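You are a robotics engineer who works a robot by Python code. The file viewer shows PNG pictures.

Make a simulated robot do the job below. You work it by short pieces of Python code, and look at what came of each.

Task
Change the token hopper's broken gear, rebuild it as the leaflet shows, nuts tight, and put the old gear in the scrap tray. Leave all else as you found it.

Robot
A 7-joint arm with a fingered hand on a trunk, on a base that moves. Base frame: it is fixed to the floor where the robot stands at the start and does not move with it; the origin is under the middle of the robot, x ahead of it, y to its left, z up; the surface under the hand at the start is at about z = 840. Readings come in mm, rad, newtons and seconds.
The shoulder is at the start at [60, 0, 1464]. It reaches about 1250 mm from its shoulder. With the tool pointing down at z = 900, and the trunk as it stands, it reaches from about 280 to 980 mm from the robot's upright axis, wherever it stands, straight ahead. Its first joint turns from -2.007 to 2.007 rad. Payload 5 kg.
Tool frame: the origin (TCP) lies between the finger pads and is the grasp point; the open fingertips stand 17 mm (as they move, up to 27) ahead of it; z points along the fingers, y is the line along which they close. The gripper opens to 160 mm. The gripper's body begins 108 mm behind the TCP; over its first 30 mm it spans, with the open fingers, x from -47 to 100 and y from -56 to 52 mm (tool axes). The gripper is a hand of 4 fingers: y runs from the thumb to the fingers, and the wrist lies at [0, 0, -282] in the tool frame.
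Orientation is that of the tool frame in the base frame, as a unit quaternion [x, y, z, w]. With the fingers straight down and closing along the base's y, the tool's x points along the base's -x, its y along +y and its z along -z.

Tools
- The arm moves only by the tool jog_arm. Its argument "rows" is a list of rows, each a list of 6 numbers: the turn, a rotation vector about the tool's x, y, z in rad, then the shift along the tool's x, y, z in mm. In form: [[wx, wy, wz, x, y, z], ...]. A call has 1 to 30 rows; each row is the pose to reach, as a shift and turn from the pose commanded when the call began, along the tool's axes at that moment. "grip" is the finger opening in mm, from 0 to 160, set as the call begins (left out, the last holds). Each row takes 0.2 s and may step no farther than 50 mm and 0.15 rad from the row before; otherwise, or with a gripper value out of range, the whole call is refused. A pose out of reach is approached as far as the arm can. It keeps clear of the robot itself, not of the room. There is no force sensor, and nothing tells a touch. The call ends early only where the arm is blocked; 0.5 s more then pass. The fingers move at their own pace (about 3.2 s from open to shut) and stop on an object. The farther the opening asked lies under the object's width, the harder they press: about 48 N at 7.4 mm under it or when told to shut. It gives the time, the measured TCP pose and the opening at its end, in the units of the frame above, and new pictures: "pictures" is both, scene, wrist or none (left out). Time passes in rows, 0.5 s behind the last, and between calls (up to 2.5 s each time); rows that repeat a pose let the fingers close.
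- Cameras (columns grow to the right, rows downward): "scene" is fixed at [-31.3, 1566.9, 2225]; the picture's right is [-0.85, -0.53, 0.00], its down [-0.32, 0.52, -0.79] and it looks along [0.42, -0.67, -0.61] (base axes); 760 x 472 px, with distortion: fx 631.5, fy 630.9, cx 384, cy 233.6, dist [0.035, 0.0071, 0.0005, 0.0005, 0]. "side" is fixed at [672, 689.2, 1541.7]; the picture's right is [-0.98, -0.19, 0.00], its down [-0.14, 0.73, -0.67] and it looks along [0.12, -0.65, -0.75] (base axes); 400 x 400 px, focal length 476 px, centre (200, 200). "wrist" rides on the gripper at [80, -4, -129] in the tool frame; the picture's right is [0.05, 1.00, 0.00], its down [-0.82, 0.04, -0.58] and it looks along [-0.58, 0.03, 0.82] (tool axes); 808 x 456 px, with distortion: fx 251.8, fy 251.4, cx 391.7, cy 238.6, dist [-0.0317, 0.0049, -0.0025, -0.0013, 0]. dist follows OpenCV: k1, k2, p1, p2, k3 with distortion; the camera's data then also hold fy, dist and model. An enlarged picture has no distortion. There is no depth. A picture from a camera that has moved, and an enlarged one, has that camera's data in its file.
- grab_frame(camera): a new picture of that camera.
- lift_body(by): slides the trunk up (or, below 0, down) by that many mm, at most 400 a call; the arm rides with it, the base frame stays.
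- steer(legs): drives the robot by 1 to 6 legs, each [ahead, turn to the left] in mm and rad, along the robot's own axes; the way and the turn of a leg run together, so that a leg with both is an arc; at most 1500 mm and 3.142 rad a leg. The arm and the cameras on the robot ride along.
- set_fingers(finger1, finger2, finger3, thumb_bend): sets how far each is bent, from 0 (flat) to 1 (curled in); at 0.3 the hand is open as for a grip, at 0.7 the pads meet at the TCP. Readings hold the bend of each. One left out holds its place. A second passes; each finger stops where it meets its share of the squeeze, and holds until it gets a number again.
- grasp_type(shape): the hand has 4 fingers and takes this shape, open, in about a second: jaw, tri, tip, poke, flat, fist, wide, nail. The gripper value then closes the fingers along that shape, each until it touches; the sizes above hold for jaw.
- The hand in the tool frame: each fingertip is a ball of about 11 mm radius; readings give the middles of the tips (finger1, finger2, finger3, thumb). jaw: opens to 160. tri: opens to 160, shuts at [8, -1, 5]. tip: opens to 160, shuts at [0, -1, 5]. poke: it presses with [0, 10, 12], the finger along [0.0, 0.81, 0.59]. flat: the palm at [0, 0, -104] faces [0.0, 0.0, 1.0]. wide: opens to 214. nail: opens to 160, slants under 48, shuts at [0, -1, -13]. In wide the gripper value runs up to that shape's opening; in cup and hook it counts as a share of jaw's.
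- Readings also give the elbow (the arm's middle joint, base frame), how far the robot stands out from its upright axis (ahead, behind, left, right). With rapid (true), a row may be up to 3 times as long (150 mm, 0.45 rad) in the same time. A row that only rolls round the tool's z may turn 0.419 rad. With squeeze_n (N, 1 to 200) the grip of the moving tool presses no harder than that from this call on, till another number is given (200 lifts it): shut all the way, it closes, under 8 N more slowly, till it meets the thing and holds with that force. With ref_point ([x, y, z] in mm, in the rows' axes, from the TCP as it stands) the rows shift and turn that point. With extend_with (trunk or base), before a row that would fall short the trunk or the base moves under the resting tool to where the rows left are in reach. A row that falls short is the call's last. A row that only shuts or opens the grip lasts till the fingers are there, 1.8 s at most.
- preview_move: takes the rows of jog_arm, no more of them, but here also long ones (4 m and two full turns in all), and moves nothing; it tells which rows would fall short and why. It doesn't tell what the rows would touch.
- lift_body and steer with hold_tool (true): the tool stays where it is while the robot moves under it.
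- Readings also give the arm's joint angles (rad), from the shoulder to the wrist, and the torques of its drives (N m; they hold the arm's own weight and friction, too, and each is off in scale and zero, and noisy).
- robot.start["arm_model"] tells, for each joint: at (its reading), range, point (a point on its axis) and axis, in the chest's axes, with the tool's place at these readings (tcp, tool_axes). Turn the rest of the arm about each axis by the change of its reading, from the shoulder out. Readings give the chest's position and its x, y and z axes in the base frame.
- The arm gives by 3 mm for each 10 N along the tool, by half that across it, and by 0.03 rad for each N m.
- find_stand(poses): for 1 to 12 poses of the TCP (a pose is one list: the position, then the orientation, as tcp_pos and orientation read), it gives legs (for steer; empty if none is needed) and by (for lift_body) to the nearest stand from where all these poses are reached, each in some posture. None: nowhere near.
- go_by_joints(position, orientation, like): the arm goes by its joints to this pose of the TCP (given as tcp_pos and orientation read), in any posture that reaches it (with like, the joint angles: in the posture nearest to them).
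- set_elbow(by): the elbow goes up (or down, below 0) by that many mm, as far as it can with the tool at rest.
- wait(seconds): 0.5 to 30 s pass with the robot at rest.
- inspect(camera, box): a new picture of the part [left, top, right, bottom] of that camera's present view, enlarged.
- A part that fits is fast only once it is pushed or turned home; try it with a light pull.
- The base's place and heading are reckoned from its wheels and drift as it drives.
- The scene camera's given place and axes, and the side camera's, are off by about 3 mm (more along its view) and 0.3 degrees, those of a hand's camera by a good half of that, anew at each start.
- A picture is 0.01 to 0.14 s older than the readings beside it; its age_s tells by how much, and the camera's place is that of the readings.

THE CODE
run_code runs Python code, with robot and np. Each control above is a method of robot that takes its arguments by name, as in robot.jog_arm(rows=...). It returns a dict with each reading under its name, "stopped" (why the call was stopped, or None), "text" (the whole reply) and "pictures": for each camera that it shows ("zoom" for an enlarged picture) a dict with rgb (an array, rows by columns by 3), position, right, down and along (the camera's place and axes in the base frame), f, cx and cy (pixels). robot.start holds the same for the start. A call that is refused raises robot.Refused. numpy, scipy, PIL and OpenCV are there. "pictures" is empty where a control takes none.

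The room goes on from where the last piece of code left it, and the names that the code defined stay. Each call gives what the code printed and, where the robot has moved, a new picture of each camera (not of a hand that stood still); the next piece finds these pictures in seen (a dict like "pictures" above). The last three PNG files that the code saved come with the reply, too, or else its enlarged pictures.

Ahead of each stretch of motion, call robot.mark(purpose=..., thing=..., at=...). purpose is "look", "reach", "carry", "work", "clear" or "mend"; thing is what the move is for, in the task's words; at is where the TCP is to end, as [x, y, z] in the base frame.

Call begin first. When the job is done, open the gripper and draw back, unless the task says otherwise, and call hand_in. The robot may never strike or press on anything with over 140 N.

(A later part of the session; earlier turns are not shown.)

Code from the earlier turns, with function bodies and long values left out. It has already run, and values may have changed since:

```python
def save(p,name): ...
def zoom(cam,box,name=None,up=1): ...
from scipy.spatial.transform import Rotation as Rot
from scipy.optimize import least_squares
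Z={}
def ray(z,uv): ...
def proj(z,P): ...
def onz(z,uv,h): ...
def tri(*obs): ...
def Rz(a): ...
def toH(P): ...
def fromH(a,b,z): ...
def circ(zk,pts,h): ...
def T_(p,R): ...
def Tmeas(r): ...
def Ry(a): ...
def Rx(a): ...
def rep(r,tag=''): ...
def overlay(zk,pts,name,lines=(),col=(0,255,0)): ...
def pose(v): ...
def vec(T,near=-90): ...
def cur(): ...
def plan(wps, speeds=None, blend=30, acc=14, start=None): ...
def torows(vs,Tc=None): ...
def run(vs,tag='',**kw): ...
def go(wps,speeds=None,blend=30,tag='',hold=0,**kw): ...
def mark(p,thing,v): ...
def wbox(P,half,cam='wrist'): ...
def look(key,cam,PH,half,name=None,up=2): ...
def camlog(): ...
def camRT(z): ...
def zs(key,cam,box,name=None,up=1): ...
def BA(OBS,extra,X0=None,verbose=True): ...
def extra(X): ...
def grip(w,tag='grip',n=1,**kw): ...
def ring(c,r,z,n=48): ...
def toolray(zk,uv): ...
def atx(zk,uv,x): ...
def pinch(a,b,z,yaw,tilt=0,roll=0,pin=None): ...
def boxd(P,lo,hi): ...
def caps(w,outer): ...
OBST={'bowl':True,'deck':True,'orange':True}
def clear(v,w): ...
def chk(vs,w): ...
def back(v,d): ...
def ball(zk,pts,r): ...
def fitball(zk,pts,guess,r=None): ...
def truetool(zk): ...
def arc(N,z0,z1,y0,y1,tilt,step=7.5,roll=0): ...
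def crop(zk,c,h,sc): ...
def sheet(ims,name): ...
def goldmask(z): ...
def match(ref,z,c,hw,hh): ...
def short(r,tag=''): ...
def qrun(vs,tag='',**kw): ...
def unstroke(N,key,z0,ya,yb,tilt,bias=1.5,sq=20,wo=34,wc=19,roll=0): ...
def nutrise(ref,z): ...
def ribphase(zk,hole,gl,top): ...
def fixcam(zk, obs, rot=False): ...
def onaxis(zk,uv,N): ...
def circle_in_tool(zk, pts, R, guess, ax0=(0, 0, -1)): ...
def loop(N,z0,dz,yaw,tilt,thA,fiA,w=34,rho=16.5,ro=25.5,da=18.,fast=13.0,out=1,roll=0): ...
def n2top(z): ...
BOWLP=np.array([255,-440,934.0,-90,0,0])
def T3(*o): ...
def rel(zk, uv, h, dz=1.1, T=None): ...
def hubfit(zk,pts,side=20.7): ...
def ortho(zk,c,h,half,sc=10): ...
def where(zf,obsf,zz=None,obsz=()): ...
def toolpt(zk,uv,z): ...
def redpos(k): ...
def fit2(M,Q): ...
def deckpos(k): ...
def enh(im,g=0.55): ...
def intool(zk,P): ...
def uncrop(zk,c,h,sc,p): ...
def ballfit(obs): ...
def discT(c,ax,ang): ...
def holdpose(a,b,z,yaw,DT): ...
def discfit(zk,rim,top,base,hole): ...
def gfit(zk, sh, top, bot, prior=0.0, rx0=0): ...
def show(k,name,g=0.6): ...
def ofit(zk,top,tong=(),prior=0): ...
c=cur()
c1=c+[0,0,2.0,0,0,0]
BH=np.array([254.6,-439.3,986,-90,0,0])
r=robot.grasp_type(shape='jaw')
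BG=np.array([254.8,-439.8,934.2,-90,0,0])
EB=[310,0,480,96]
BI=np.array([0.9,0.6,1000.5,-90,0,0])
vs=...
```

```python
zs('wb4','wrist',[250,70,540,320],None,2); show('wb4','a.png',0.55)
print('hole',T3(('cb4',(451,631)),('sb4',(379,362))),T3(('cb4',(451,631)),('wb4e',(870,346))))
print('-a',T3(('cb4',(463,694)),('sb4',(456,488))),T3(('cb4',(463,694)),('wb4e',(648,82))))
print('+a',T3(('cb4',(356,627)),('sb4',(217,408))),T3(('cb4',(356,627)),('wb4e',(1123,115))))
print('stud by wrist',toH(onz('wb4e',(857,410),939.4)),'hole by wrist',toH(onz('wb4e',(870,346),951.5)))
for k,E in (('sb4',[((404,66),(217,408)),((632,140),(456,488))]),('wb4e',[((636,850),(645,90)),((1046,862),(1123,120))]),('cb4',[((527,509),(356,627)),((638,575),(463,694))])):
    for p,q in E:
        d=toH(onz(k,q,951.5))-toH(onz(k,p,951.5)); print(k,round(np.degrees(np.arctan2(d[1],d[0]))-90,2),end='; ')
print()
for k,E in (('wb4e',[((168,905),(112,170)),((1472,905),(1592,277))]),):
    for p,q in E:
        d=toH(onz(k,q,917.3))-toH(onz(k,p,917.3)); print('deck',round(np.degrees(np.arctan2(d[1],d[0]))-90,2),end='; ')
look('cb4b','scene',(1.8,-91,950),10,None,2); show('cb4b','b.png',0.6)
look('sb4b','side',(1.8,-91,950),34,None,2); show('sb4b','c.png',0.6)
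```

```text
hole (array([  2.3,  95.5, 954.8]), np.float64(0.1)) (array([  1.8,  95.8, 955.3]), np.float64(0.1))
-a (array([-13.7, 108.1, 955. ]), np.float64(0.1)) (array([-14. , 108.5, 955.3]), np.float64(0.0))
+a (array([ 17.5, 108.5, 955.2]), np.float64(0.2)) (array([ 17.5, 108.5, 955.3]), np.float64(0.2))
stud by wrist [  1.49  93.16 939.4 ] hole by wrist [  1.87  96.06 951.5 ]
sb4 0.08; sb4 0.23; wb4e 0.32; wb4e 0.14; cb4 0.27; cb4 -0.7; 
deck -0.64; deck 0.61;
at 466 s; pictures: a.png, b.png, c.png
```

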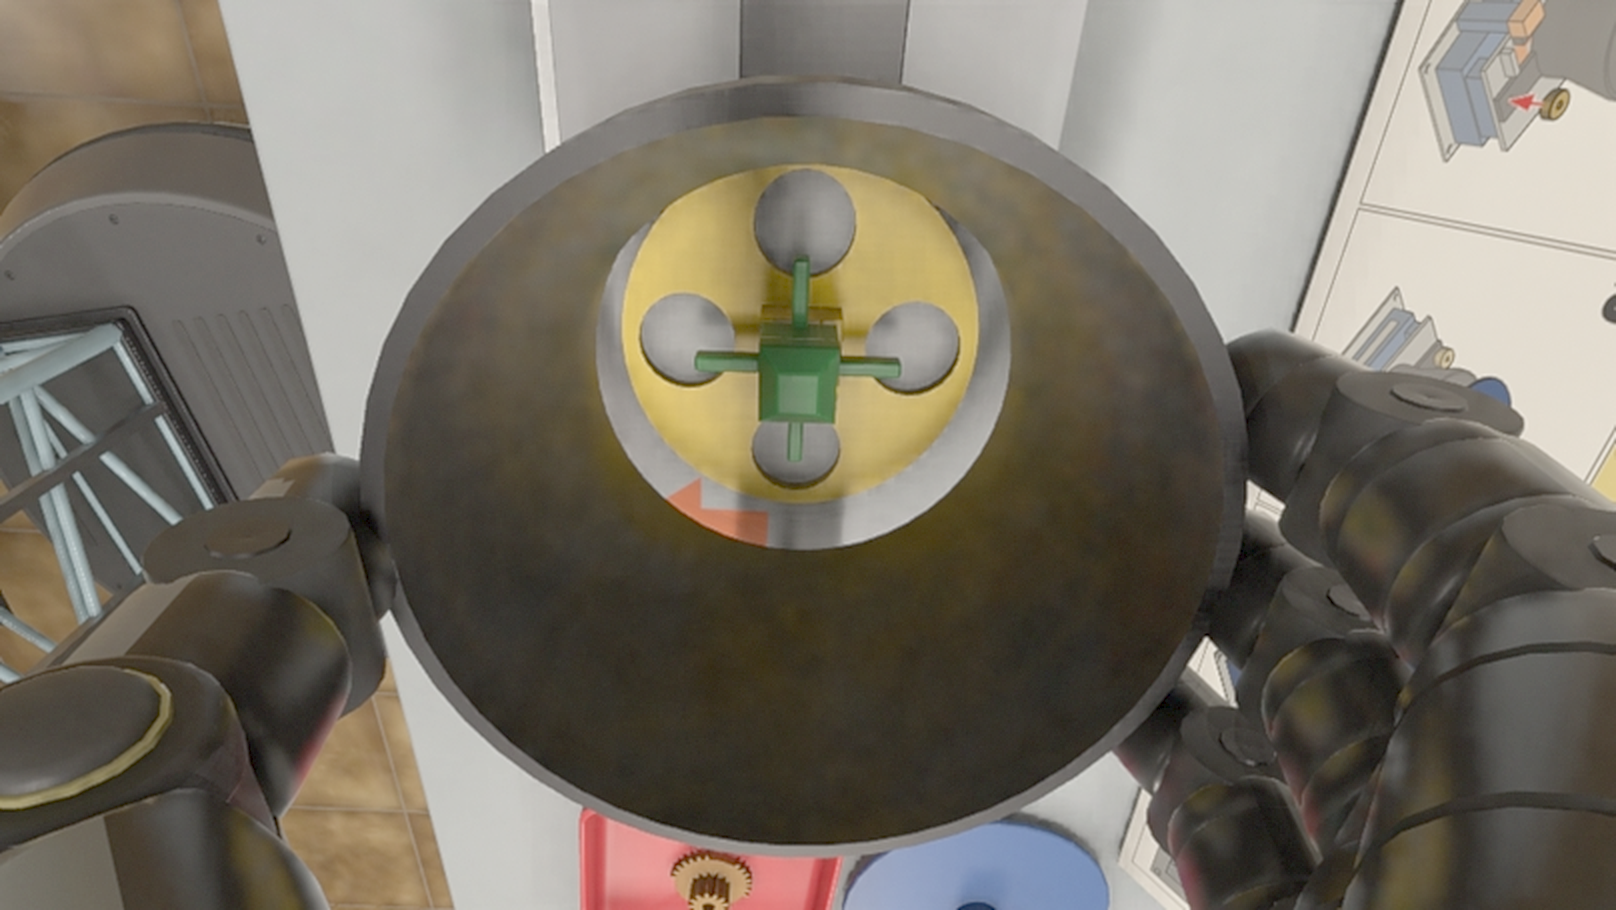

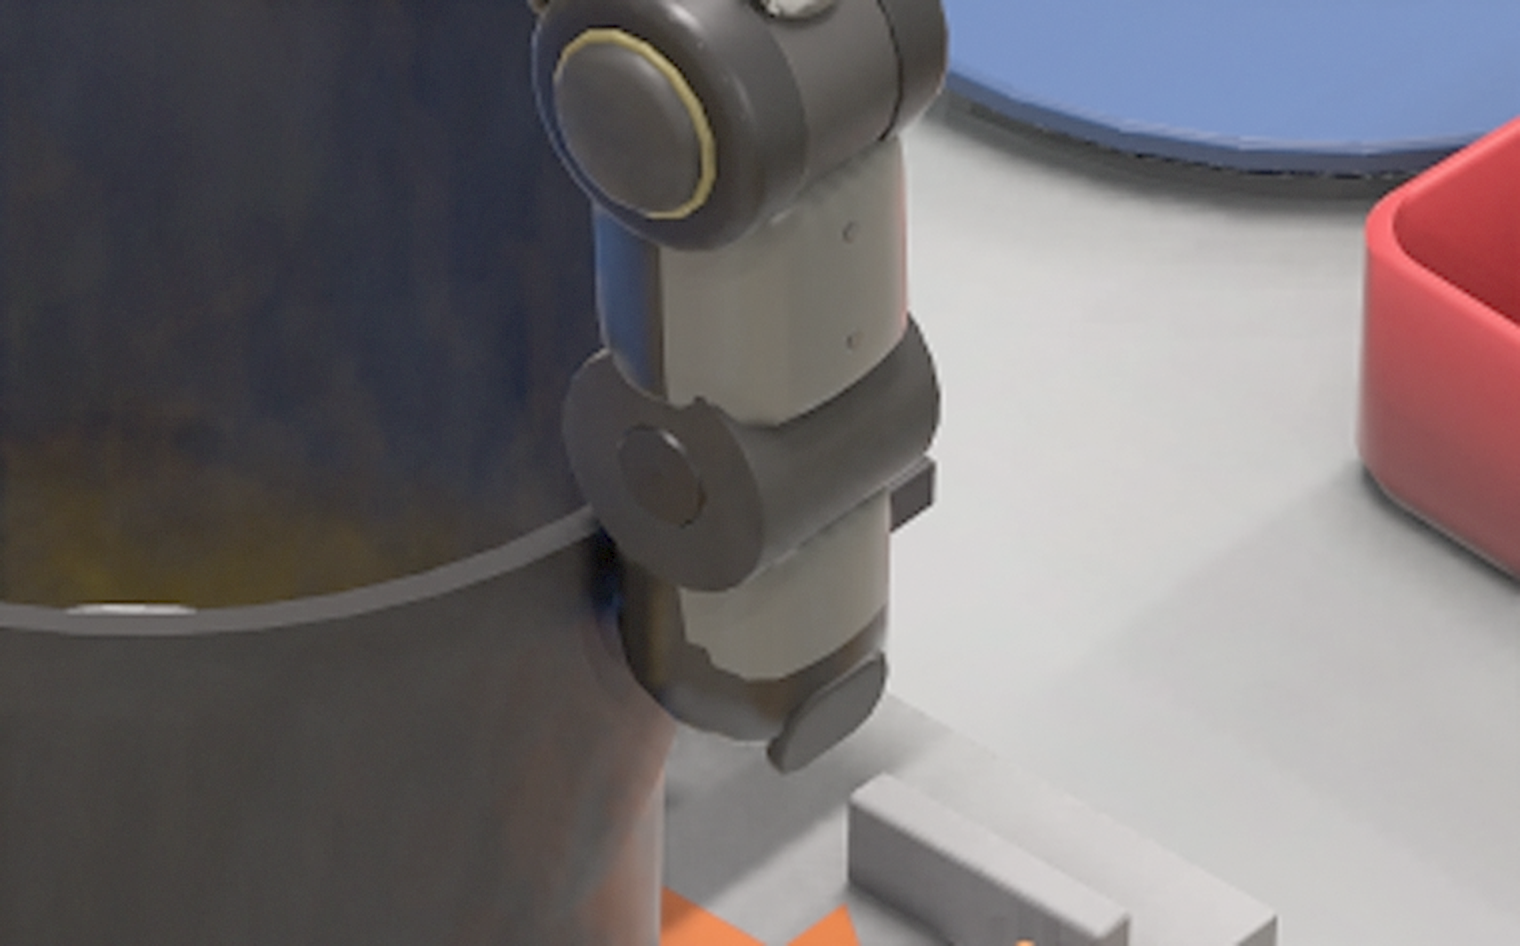

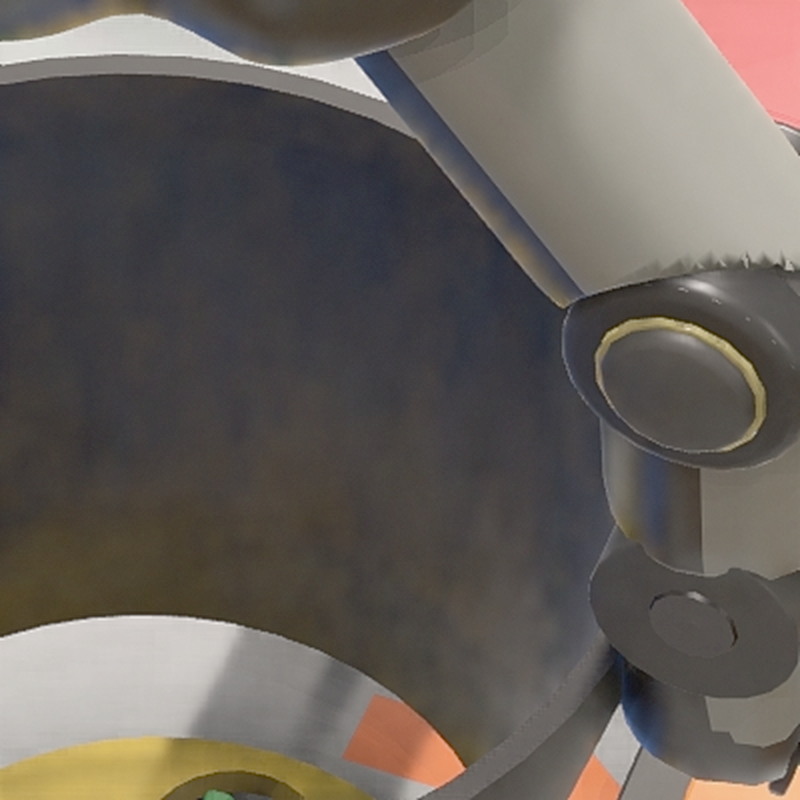

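```python
def bowlfit(pts,circs):
    def res(x):
        R=Rot.from_rotvec(x[3:6]).as_matrix(); c=x[:3]; r=[]
        for k,uv,M in pts:
            P=c+R@np.array(M,float); p,d=ray(k,uv); r+=list(np.cross(fromH(*P)-p,d))
        for k,uvs,h,rad in circs:
            for uv in uvs:
                p,d=ray(k,uv); q=toH(p+d*100); p=toH(p); d=R.T@(q-p); p=R.T@(p-c); t=(h+(x[7] if h>50 else 0)-p[2])/d[2]; r.append((np.linalg.norm((p+t*d)[:2])-(rad+x[6] if h>50 else x[8]))*0.7)
        return np.r_[r,x[6]*.5,x[7]*.5,(x[8]-48)*.1]
    s=least_squares(res,[1.8,1,948,0,0,0,0,0,48]); x=s.x; R=Rot.from_rotvec(x[3:6]).as_matrix()
    print('c',x[:3].round(2),'rot deg',np.degrees(x[3:6]).round(2),x[6:].round(2),'res',np.abs(s.fun).max().round(2))
    print('holes',(x[:3]+R@[0,92,0]).round(2),(x[:3]+R@[0,-92,0]).round(2)); return T_(x[:3],R)
E=104.8;W=15.7
pts=[('cb4',(451,631),(0,92,6)),('sb4',(379,362),(0,92,6)),('wb4e',(870,346),(0,92,6)),
 ('cb4',(463,694),(-W,E,6)),('sb4',(456,488),(-W,E,6)),('wb4e',(648,82),(-W,E,6)),
 ('cb4',(356,627),(W,E,6)),('sb4',(217,408),(W,E,6)),('wb4e',(1123,115),(W,E,6)),('cb4b',(934,459),(-W,-E,6))]
circs=[('wb4',[(815,74),(545,153),(405,300),(361,480),(395,615),(580,805),(800,857),(1010,818),(1205,620),(1248,460),(1225,340),(1060,155)],90.7,68),
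 ('cb4',[(427,120),(470,220),(580,289),(750,318),(900,297)],90.7,68),
 ('wb4',[(597,350),(625,450),(700,522),(805,550),(910,522),(985,445),(1011,350),(985,255),(625,250)],0,48)]
BW=bowlfit(pts,circs)
```

```text
c [  2.26   3.58 948.88] rot deg [ 0.11 -0.55  0.15] [-0.03 -0.24 49.56] res 0.9
holes [  2.02  95.58 949.06] [  2.51 -88.42 948.7 ]
at 466 s; pictures: none, as the robot has not moved
```

```python
c=cur(); BI=c+[0.3,-2.65,-(948.9-917.3),-0.15,0,0.5]; print(BI)
go([BI+[0,0,27.5,0,0,0],BI+[0,0,24,0,0,0]],[2.5,2.5],blend=1,tag='b-near')
zs('wb5e','wrist',[370,10,435,60],None,2); show('wb5e','a.png',0.7)
look('cb5','scene',(1.7,0.85,940),32,None,2); show('cb5','b.png',0.6)
look('sb5','side',(1.8,92.8,942),34,None,2); show('sb5','c.png',0.6)
zs('wb5','wrist',[250,70,540,320],None,2);zs('wb5E','wrist',EB,None,2)
```

```text
[  1.2   -2.05 996.9  -90.15   0.     0.5 ]
[b-near] t=467.3 H=[   2.46   -2.88 1021.5 ] dpH=[ 1.26 -0.83  0.6 ] drH(mrad)=[ 3.8  -4.11 -2.7 ] w=124.0 stop=None
    tips [[30.2, 69.5, 7.1], [0.4, 75.1, 5.9], [-29.3, 67.8, 7.2], [0.2, -76.6, 4.9]] 
    q [-0.942, 1.105, -0.661, 1.874, 1.192, 0.637, -0.316] tau [1.66, -40.99, -14.32, -5.4, 0.55, -0.15, 0.7] chest z 1471.9
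at 467 s; pictures: scene, wrist, side, a.png, b.png, c.png
```

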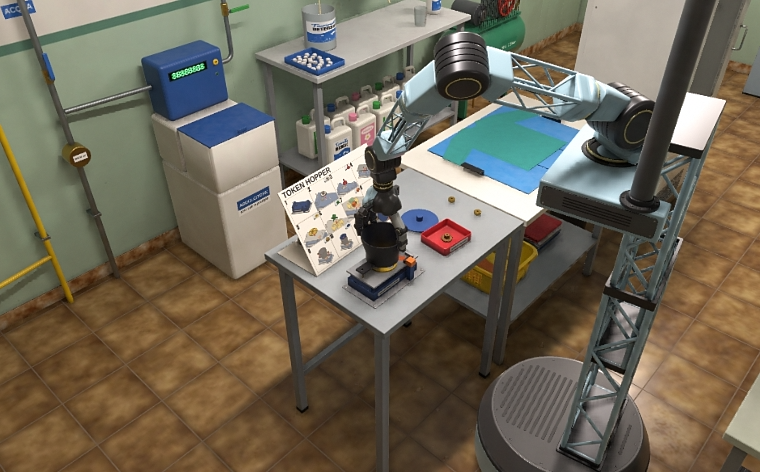

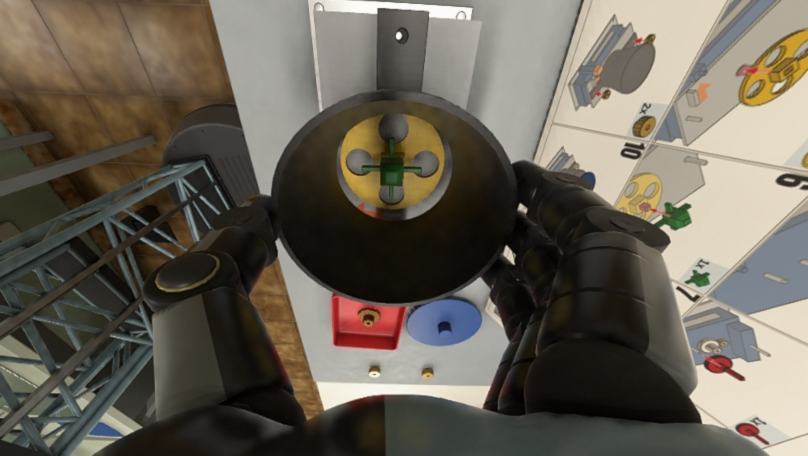

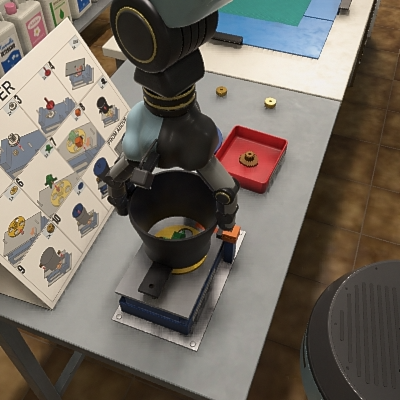

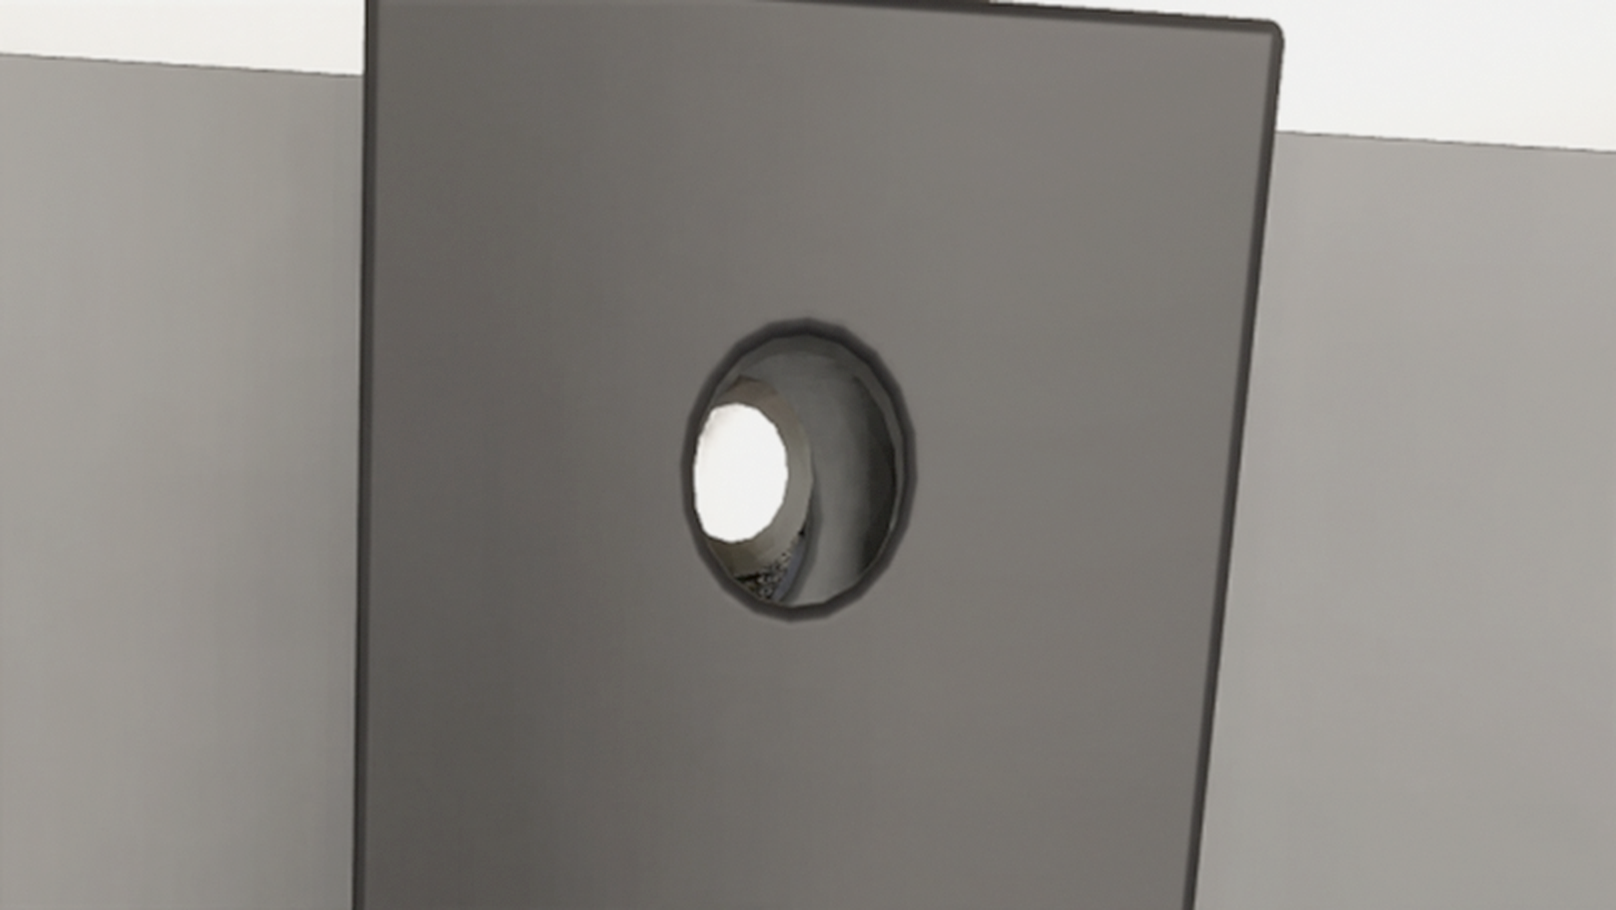

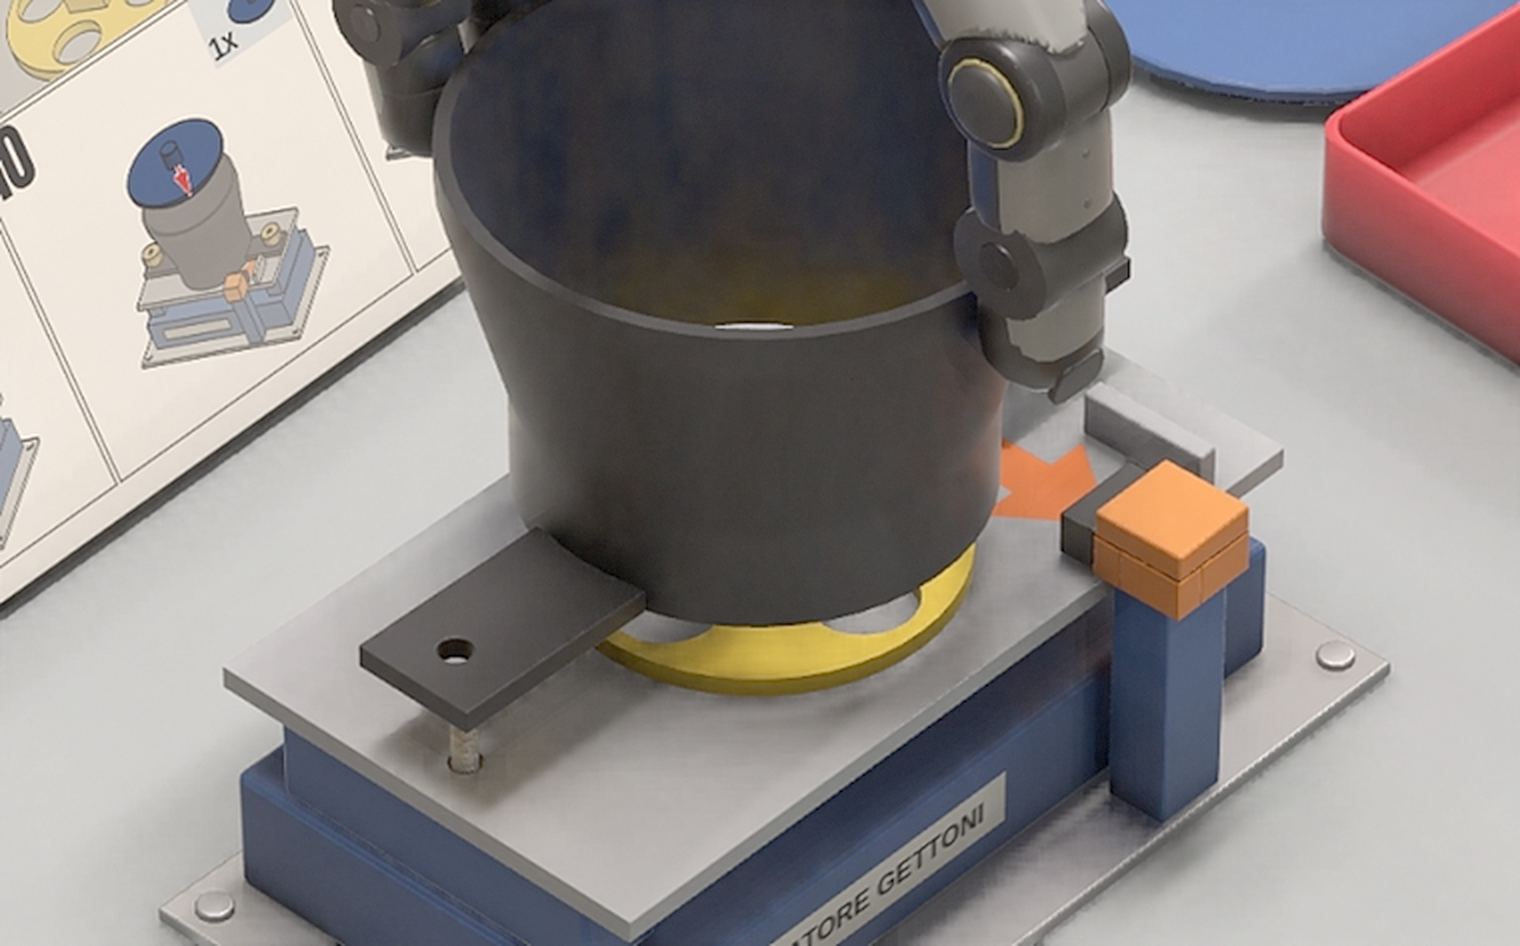

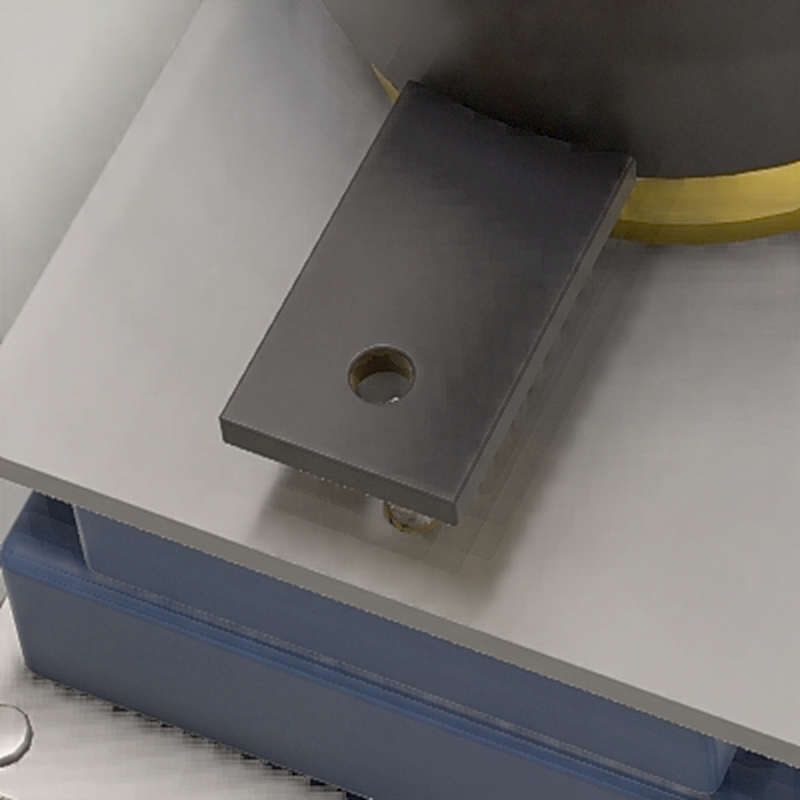

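```python
look('cb5b','scene',(1.8,-91,950),10,None,2); show('cb5b','a.png',0.6); show('wb5','b.png',0.55)
print('stud by wrist',toH(onz('wb5e',(738,472),939.4)),'hole by wrist',toH(onz('wb5e',(799,470),946.6)))
print('hole',T3(('cb5',(455,650)),('sb5',(381,374))),T3(('cb5',(455,650)),('wb5e',(799,470))))
print('-a',T3(('cb5',(467,713)),('sb5',(456,501))),'+a',T3(('cb5',(360,646)),('sb5',(220,418))))
```

```text
stud by wrist [  1.09  93.31 939.4 ] hole by wrist [  3.18  92.93 946.6 ]
hole (array([  3.9,  92.9, 946.9]), np.float64(0.1)) (array([  3.3,  93. , 947.4]), np.float64(0.2))
-a (array([-12.1, 105.8, 947.2]), np.float64(0.0)) +a (array([ 19.5, 105.6, 947. ]), np.float64(0.2))
at 467 s; pictures: a.png, b.png
```

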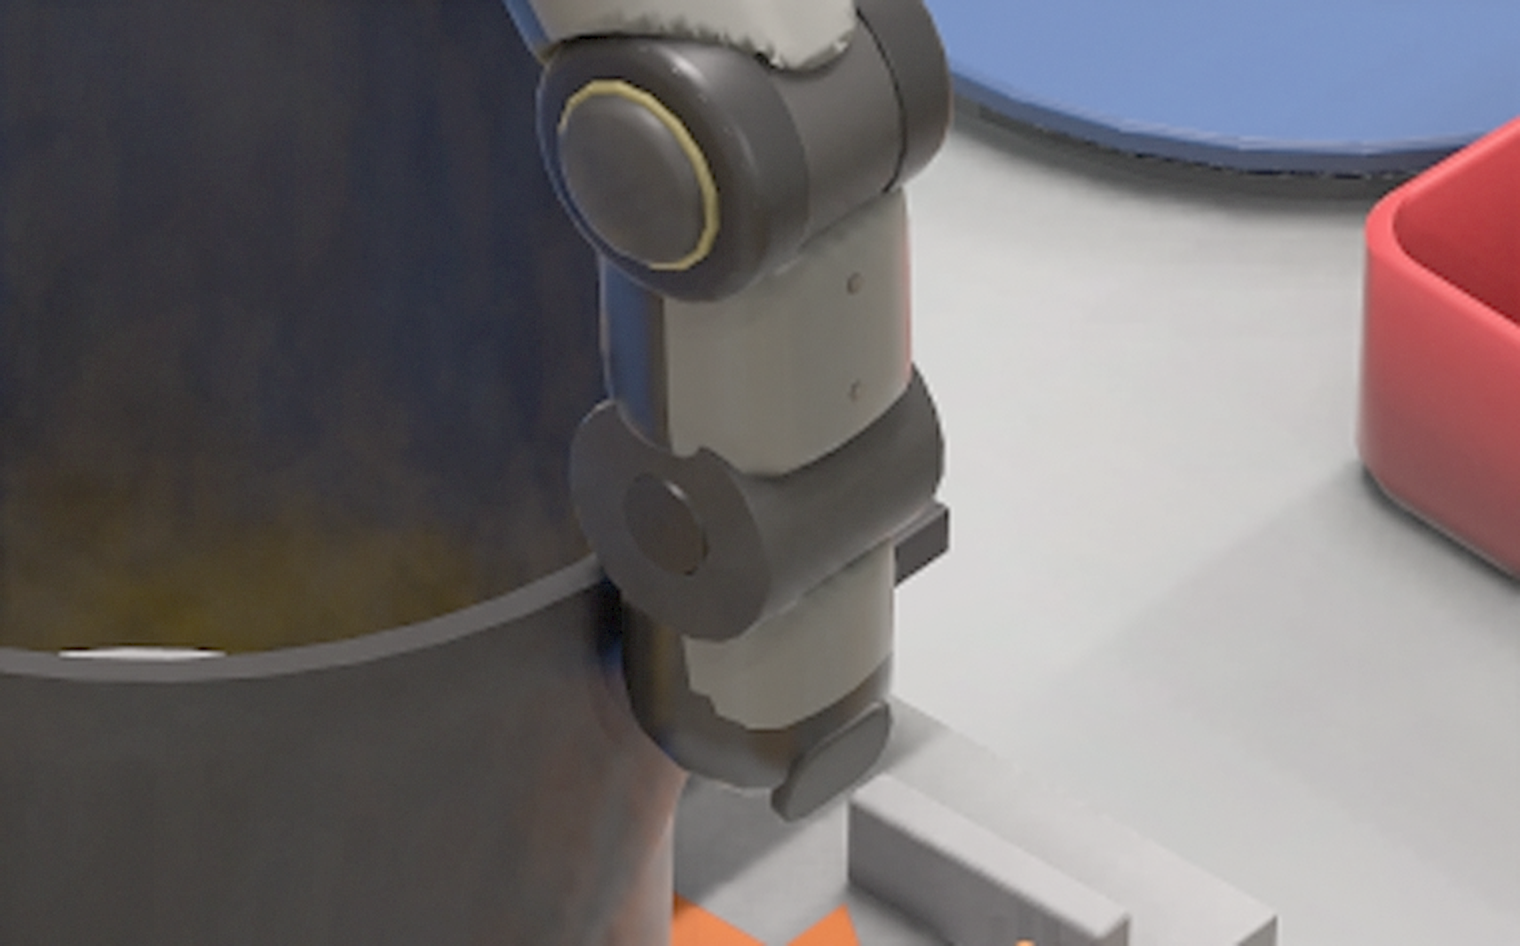

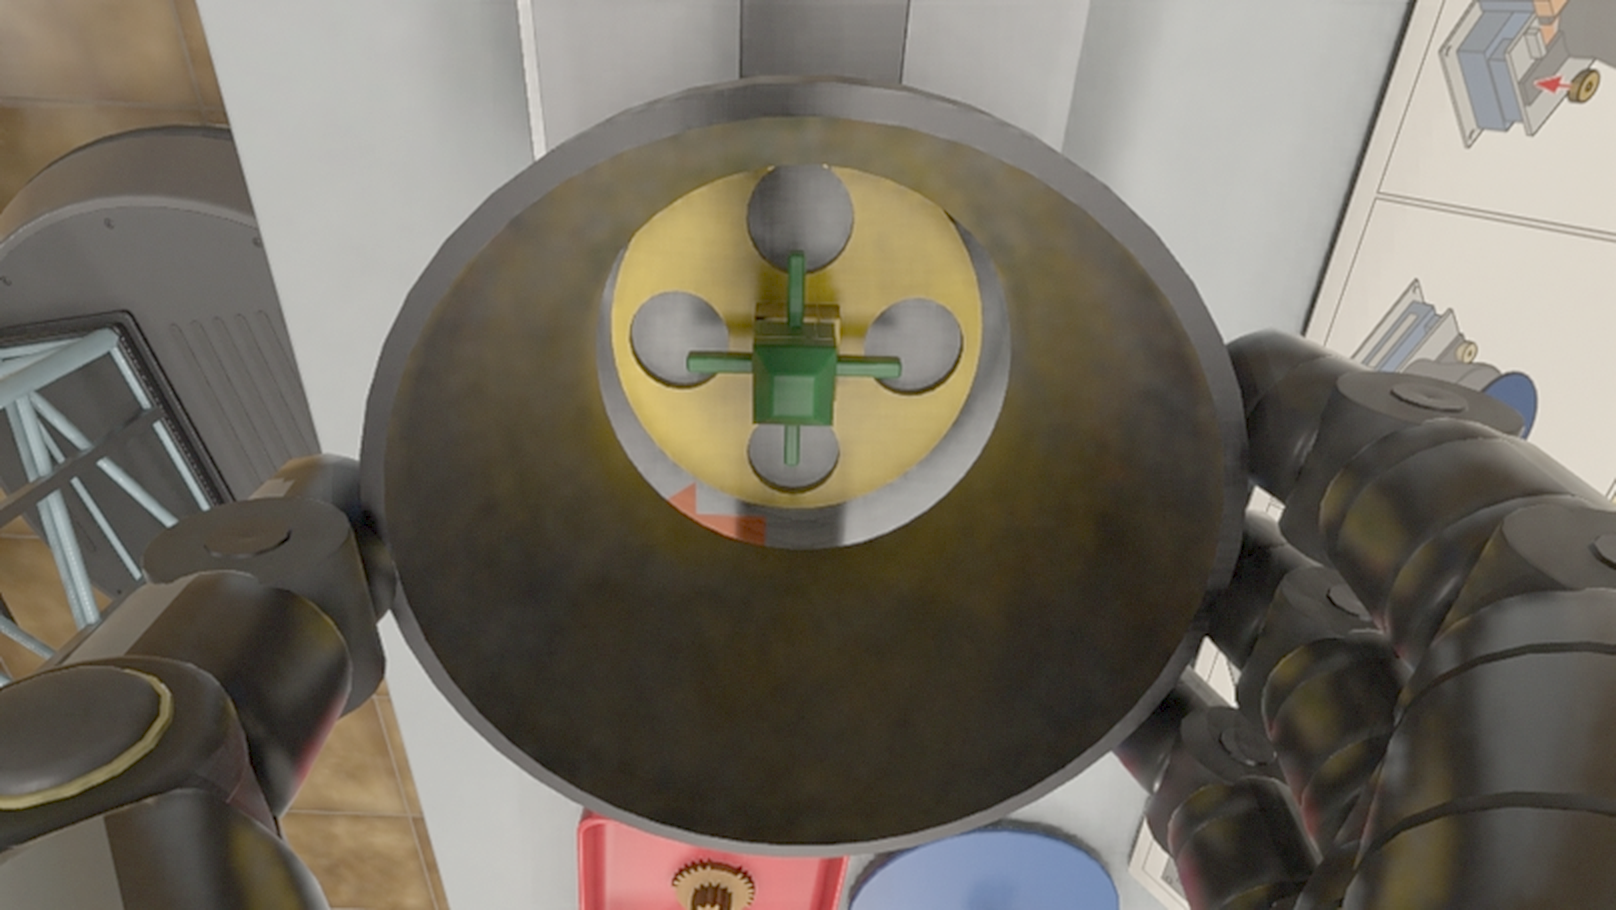

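```python
pts=[('cb5',(455,650),(0,92,6)),('sb5',(381,374),(0,92,6)),('wb5E',(870,346),(0,92,6)),
 ('cb5',(467,713),(-W,E,6)),('sb5',(456,501),(-W,E,6)),('wb5E',(648,82),(-W,E,6)),
 ('cb5',(360,646),(W,E,6)),('sb5',(220,418),(W,E,6)),('wb5E',(1123,115),(W,E,6)),('cb5b',(948,507),(-W,-E,6))]
circs=[('wb5',[(815,74),(545,153),(405,300),(361,480),(395,615),(580,805),(800,857),(1010,818),(1205,620),(1248,460),(1225,340),(1060,155)],90.7,68),
 ('wb5',[(597,350),(625,450),(700,522),(805,550),(910,522),(985,445),(1011,350),(985,255),(625,250)],0,48)]
BW=bowlfit(pts,circs)
print('far corner',toH(onz('cb4b',(934,459),954.9)).round(2),toH(onz('cb5b',(948,507),946.9)).round(2))
print('disc',circ('wb5',[(612,320),(640,425),(710,488),(795,508),(880,488),(955,425),(982,335)],923),'green',toH(onz('wb5',(793,399),957)).round(2))
```

```text
c [  3.07   1.   940.77] rot deg [ 0.2  -0.54 -0.28] [-0.36 -1.53 48.98] res 0.98
holes [  3.52  93.   941.1 ] [  2.63 -91.   940.45]
far corner [ -13.95 -100.15  954.9 ] [ -13.72 -102.87  946.9 ]
disc (array([1.38, 2.13]), np.float64(47.11058065699742)) green [  0.61   1.21 957.  ]
at 467 s; pictures: none, as the robot has not moved
```

```python
BI=BI+[-1.3,0,0.4,0.4,0,0]
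run([BI+[0,0,23.5,0,0,0],BI+[0,0,23.0,0,0,0],BI+[0,0,21.5,0,0,0],BI+[0,0,19,0,0,0],BI+[0,0,17,0,0,0]],'b-enter')
zs('wb6e','wrist',[370,10,435,60],None,2); show('wb6e','a.png',0.7)
zs('wb6','wrist',[250,70,540,320],None,2); show('wb6','b.png',0.55)
print(match(Z['wb5'],Z['wb6'],(405,410),150,30),match(Z['wb5'],Z['wb6'],(410,45),60,25))
look('cb6b','scene',(1.8,-91,950),10,None,2); show('cb6b','c.png',0.6)
```

```text
[b-enter] t=468.9 H=[   0.64   -2.41 1014.5 ] dpH=[ 0.74 -0.36  0.2 ] drH(mrad)=[ 2.31 -2.82 -1.23] w=124.0 stop=None
    tips [[30.2, 69.5, 7.1], [0.4, 75.1, 5.9], [-29.3, 67.8, 7.2], [0.2, -76.6, 4.9]] 
    q [-0.944, 1.115, -0.658, 1.873, 1.21, 0.634, -0.335] tau [1.71, -40.69, -13.95, -4.96, 0.53, -0.17, 0.71] chest z 1470.1
(array([0., 0.]), 0.9268949031829834) (array([0., 0.]), 0.9916566610336304)
at 469 s; pictures: scene, wrist, side, a.png, b.png, c.png
```

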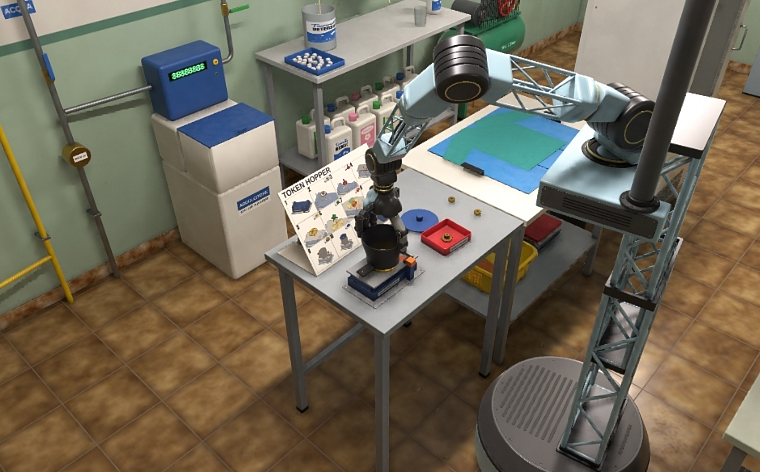

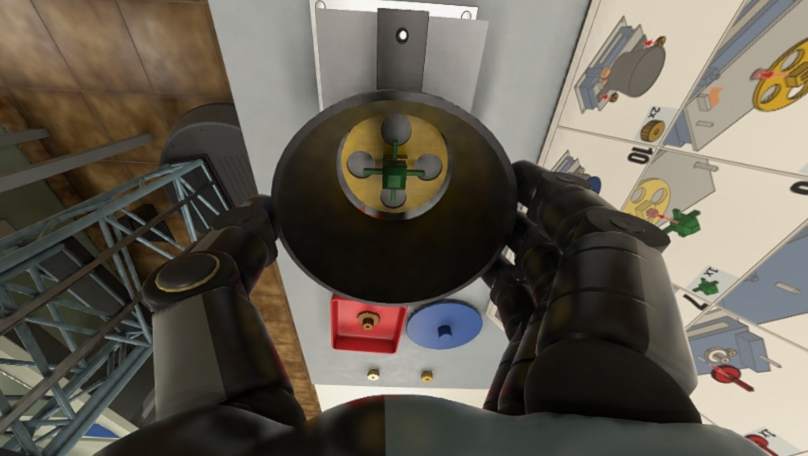

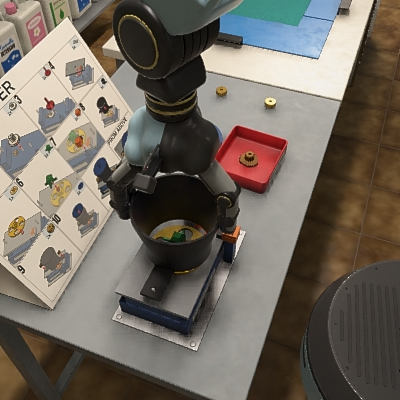

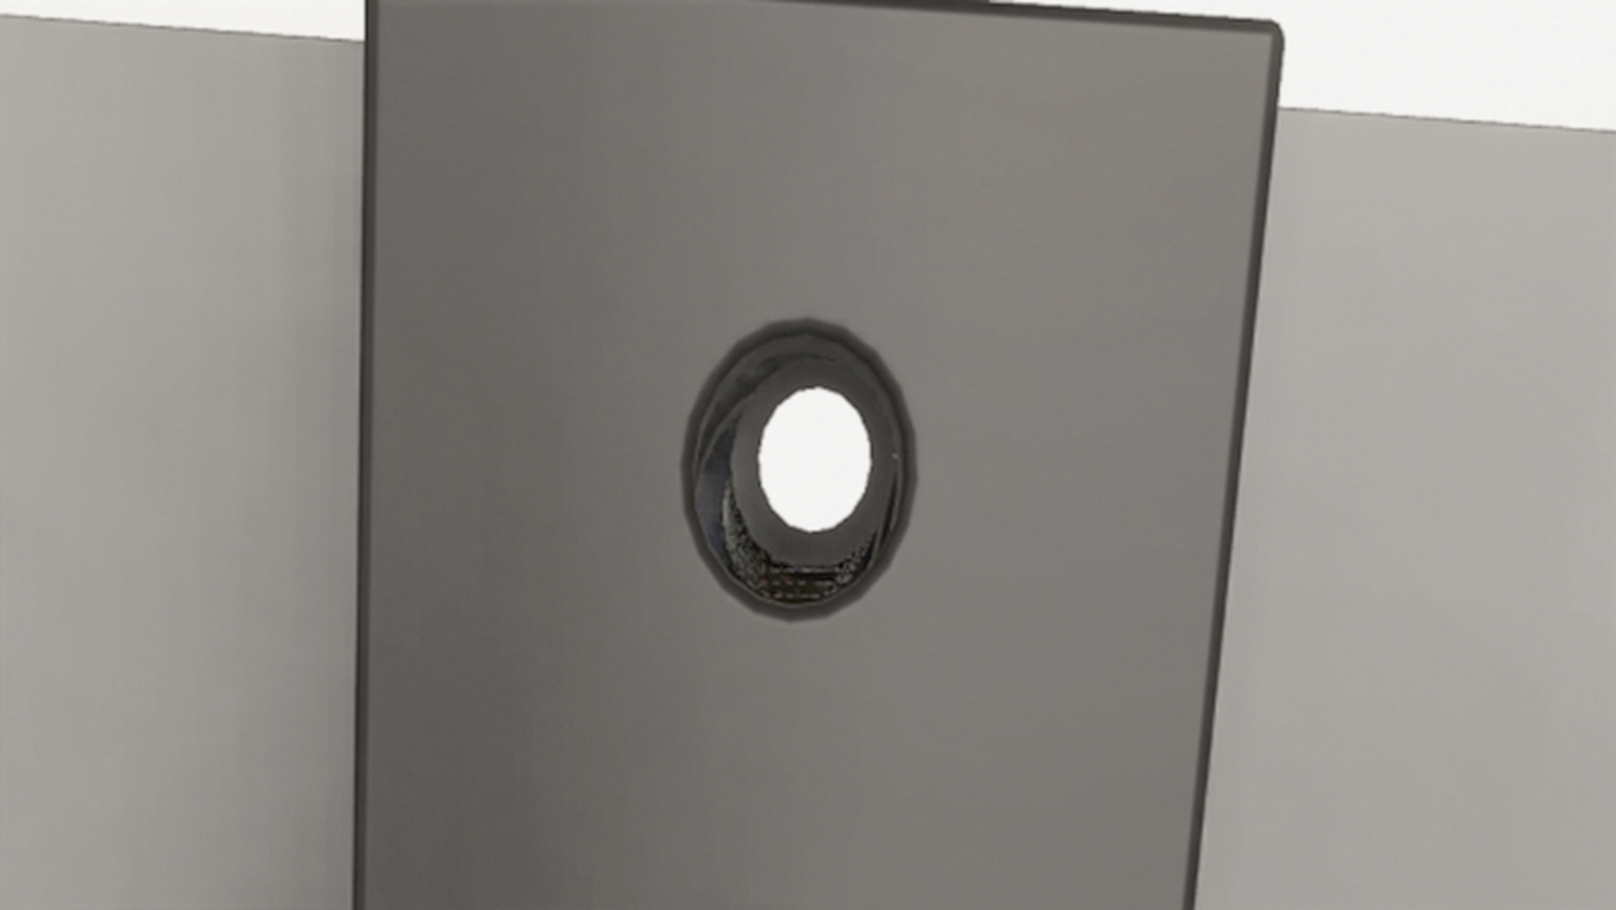

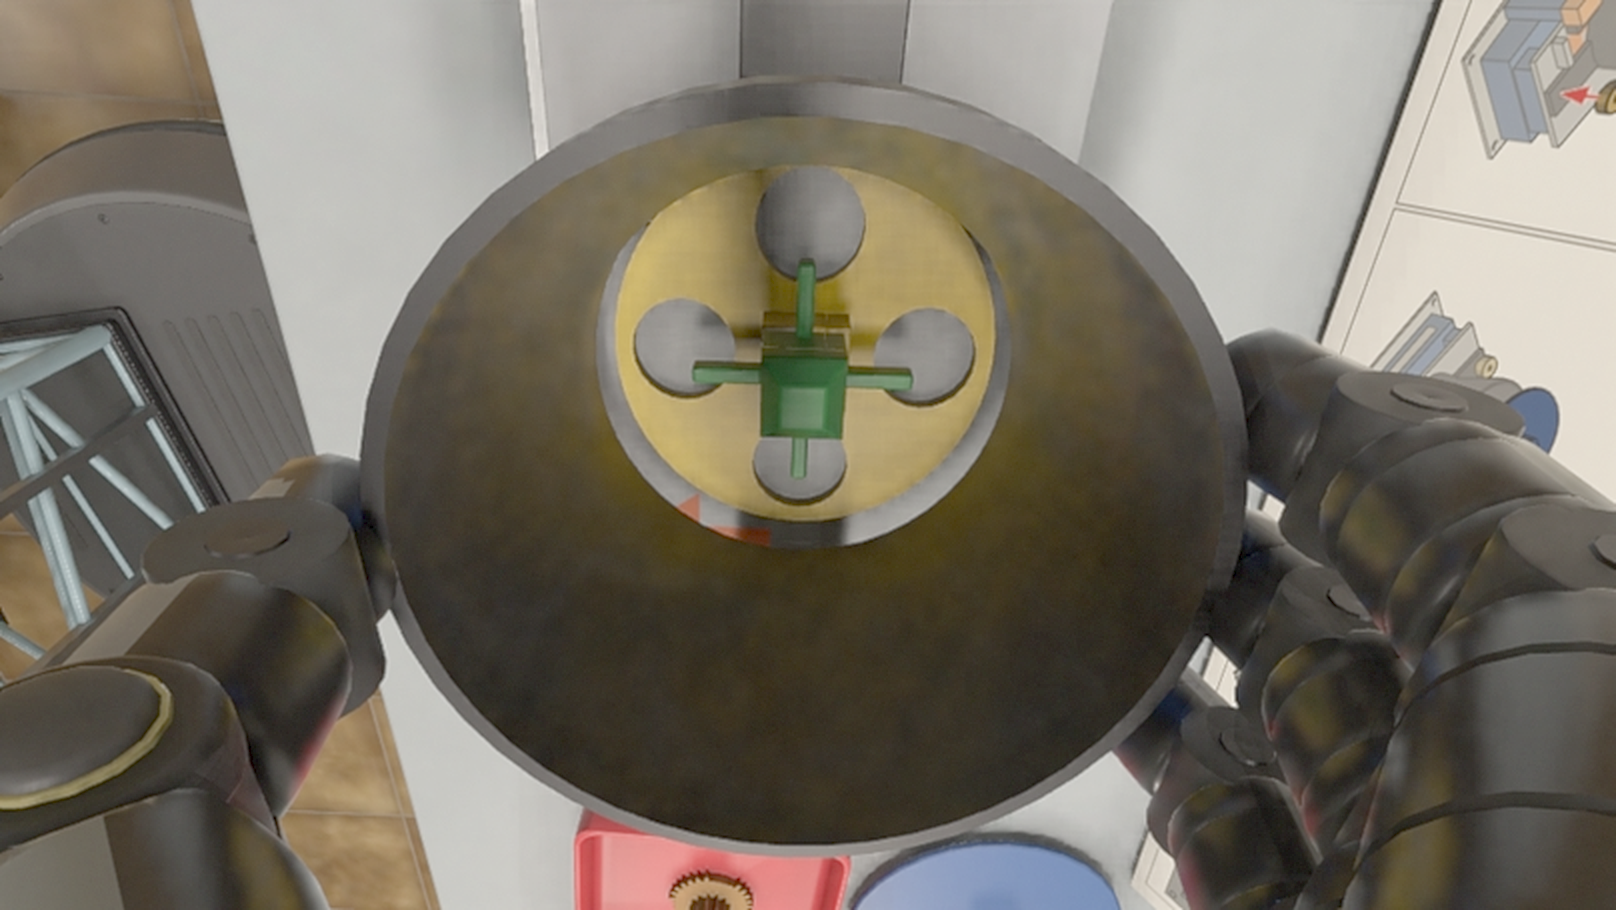

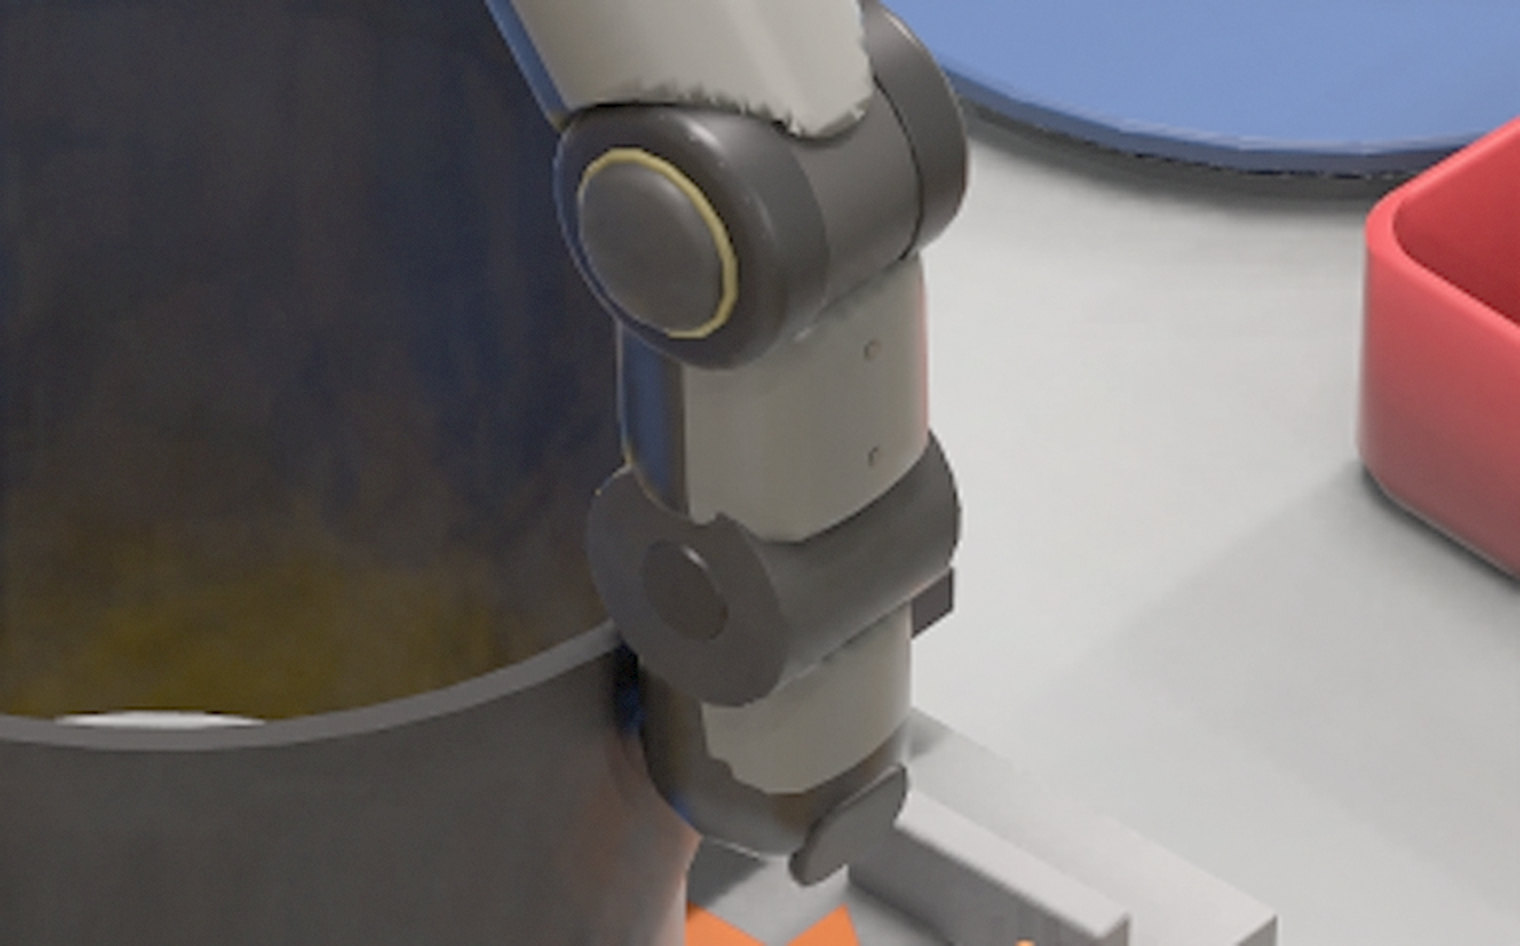

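```python
BI=BI+[0.3,0.2,0,-0.1,0,0]
go([BI+[0,0,4,0,0,0],BI+[0,0,-1.0,0,0,0]],[5,2.2],blend=1,tag='b-seat')
zs('wb7e','wrist',[370,10,435,60],None,2)
zs('wb7','wrist',[250,70,540,320],None,2); show('wb7','a.png',0.55)
print(match(Z['wb5'],Z['wb7'],(405,410),150,30),match(Z['wb5'],Z['wb7'],(410,45),60,25))
look('cb7','scene',(1.7,0.85,940),32,None,2); show('cb7','b.png',0.6)
show('cn1','c.png',0.8)
```

```text
[b-seat] t=470.1 H=[  0.94  -2.35 999.5 ] dpH=[ 0.74 -0.5   3.2 ] drH(mrad)=[ 0.76 -1.55  0.52] w=123.9 stop=None
    tips [[30.2, 69.5, 7.1], [0.4, 75.1, 5.9], [-29.3, 67.8, 7.2], [0.2, -76.6, 4.9]] 
    q [-0.929, 1.138, -0.637, 1.857, 1.22, 0.62, -0.342] tau [2.17, -38.4, -13.33, -4.96, 0.42, -0.47, 0.77] chest z 1470.3
(array([-2.,  1.]), 0.8261572122573853) (array([-1.,  0.]), 0.9745790958404541)
at 470 s; pictures: scene, wrist, side, a.png, b.png, c.png
```

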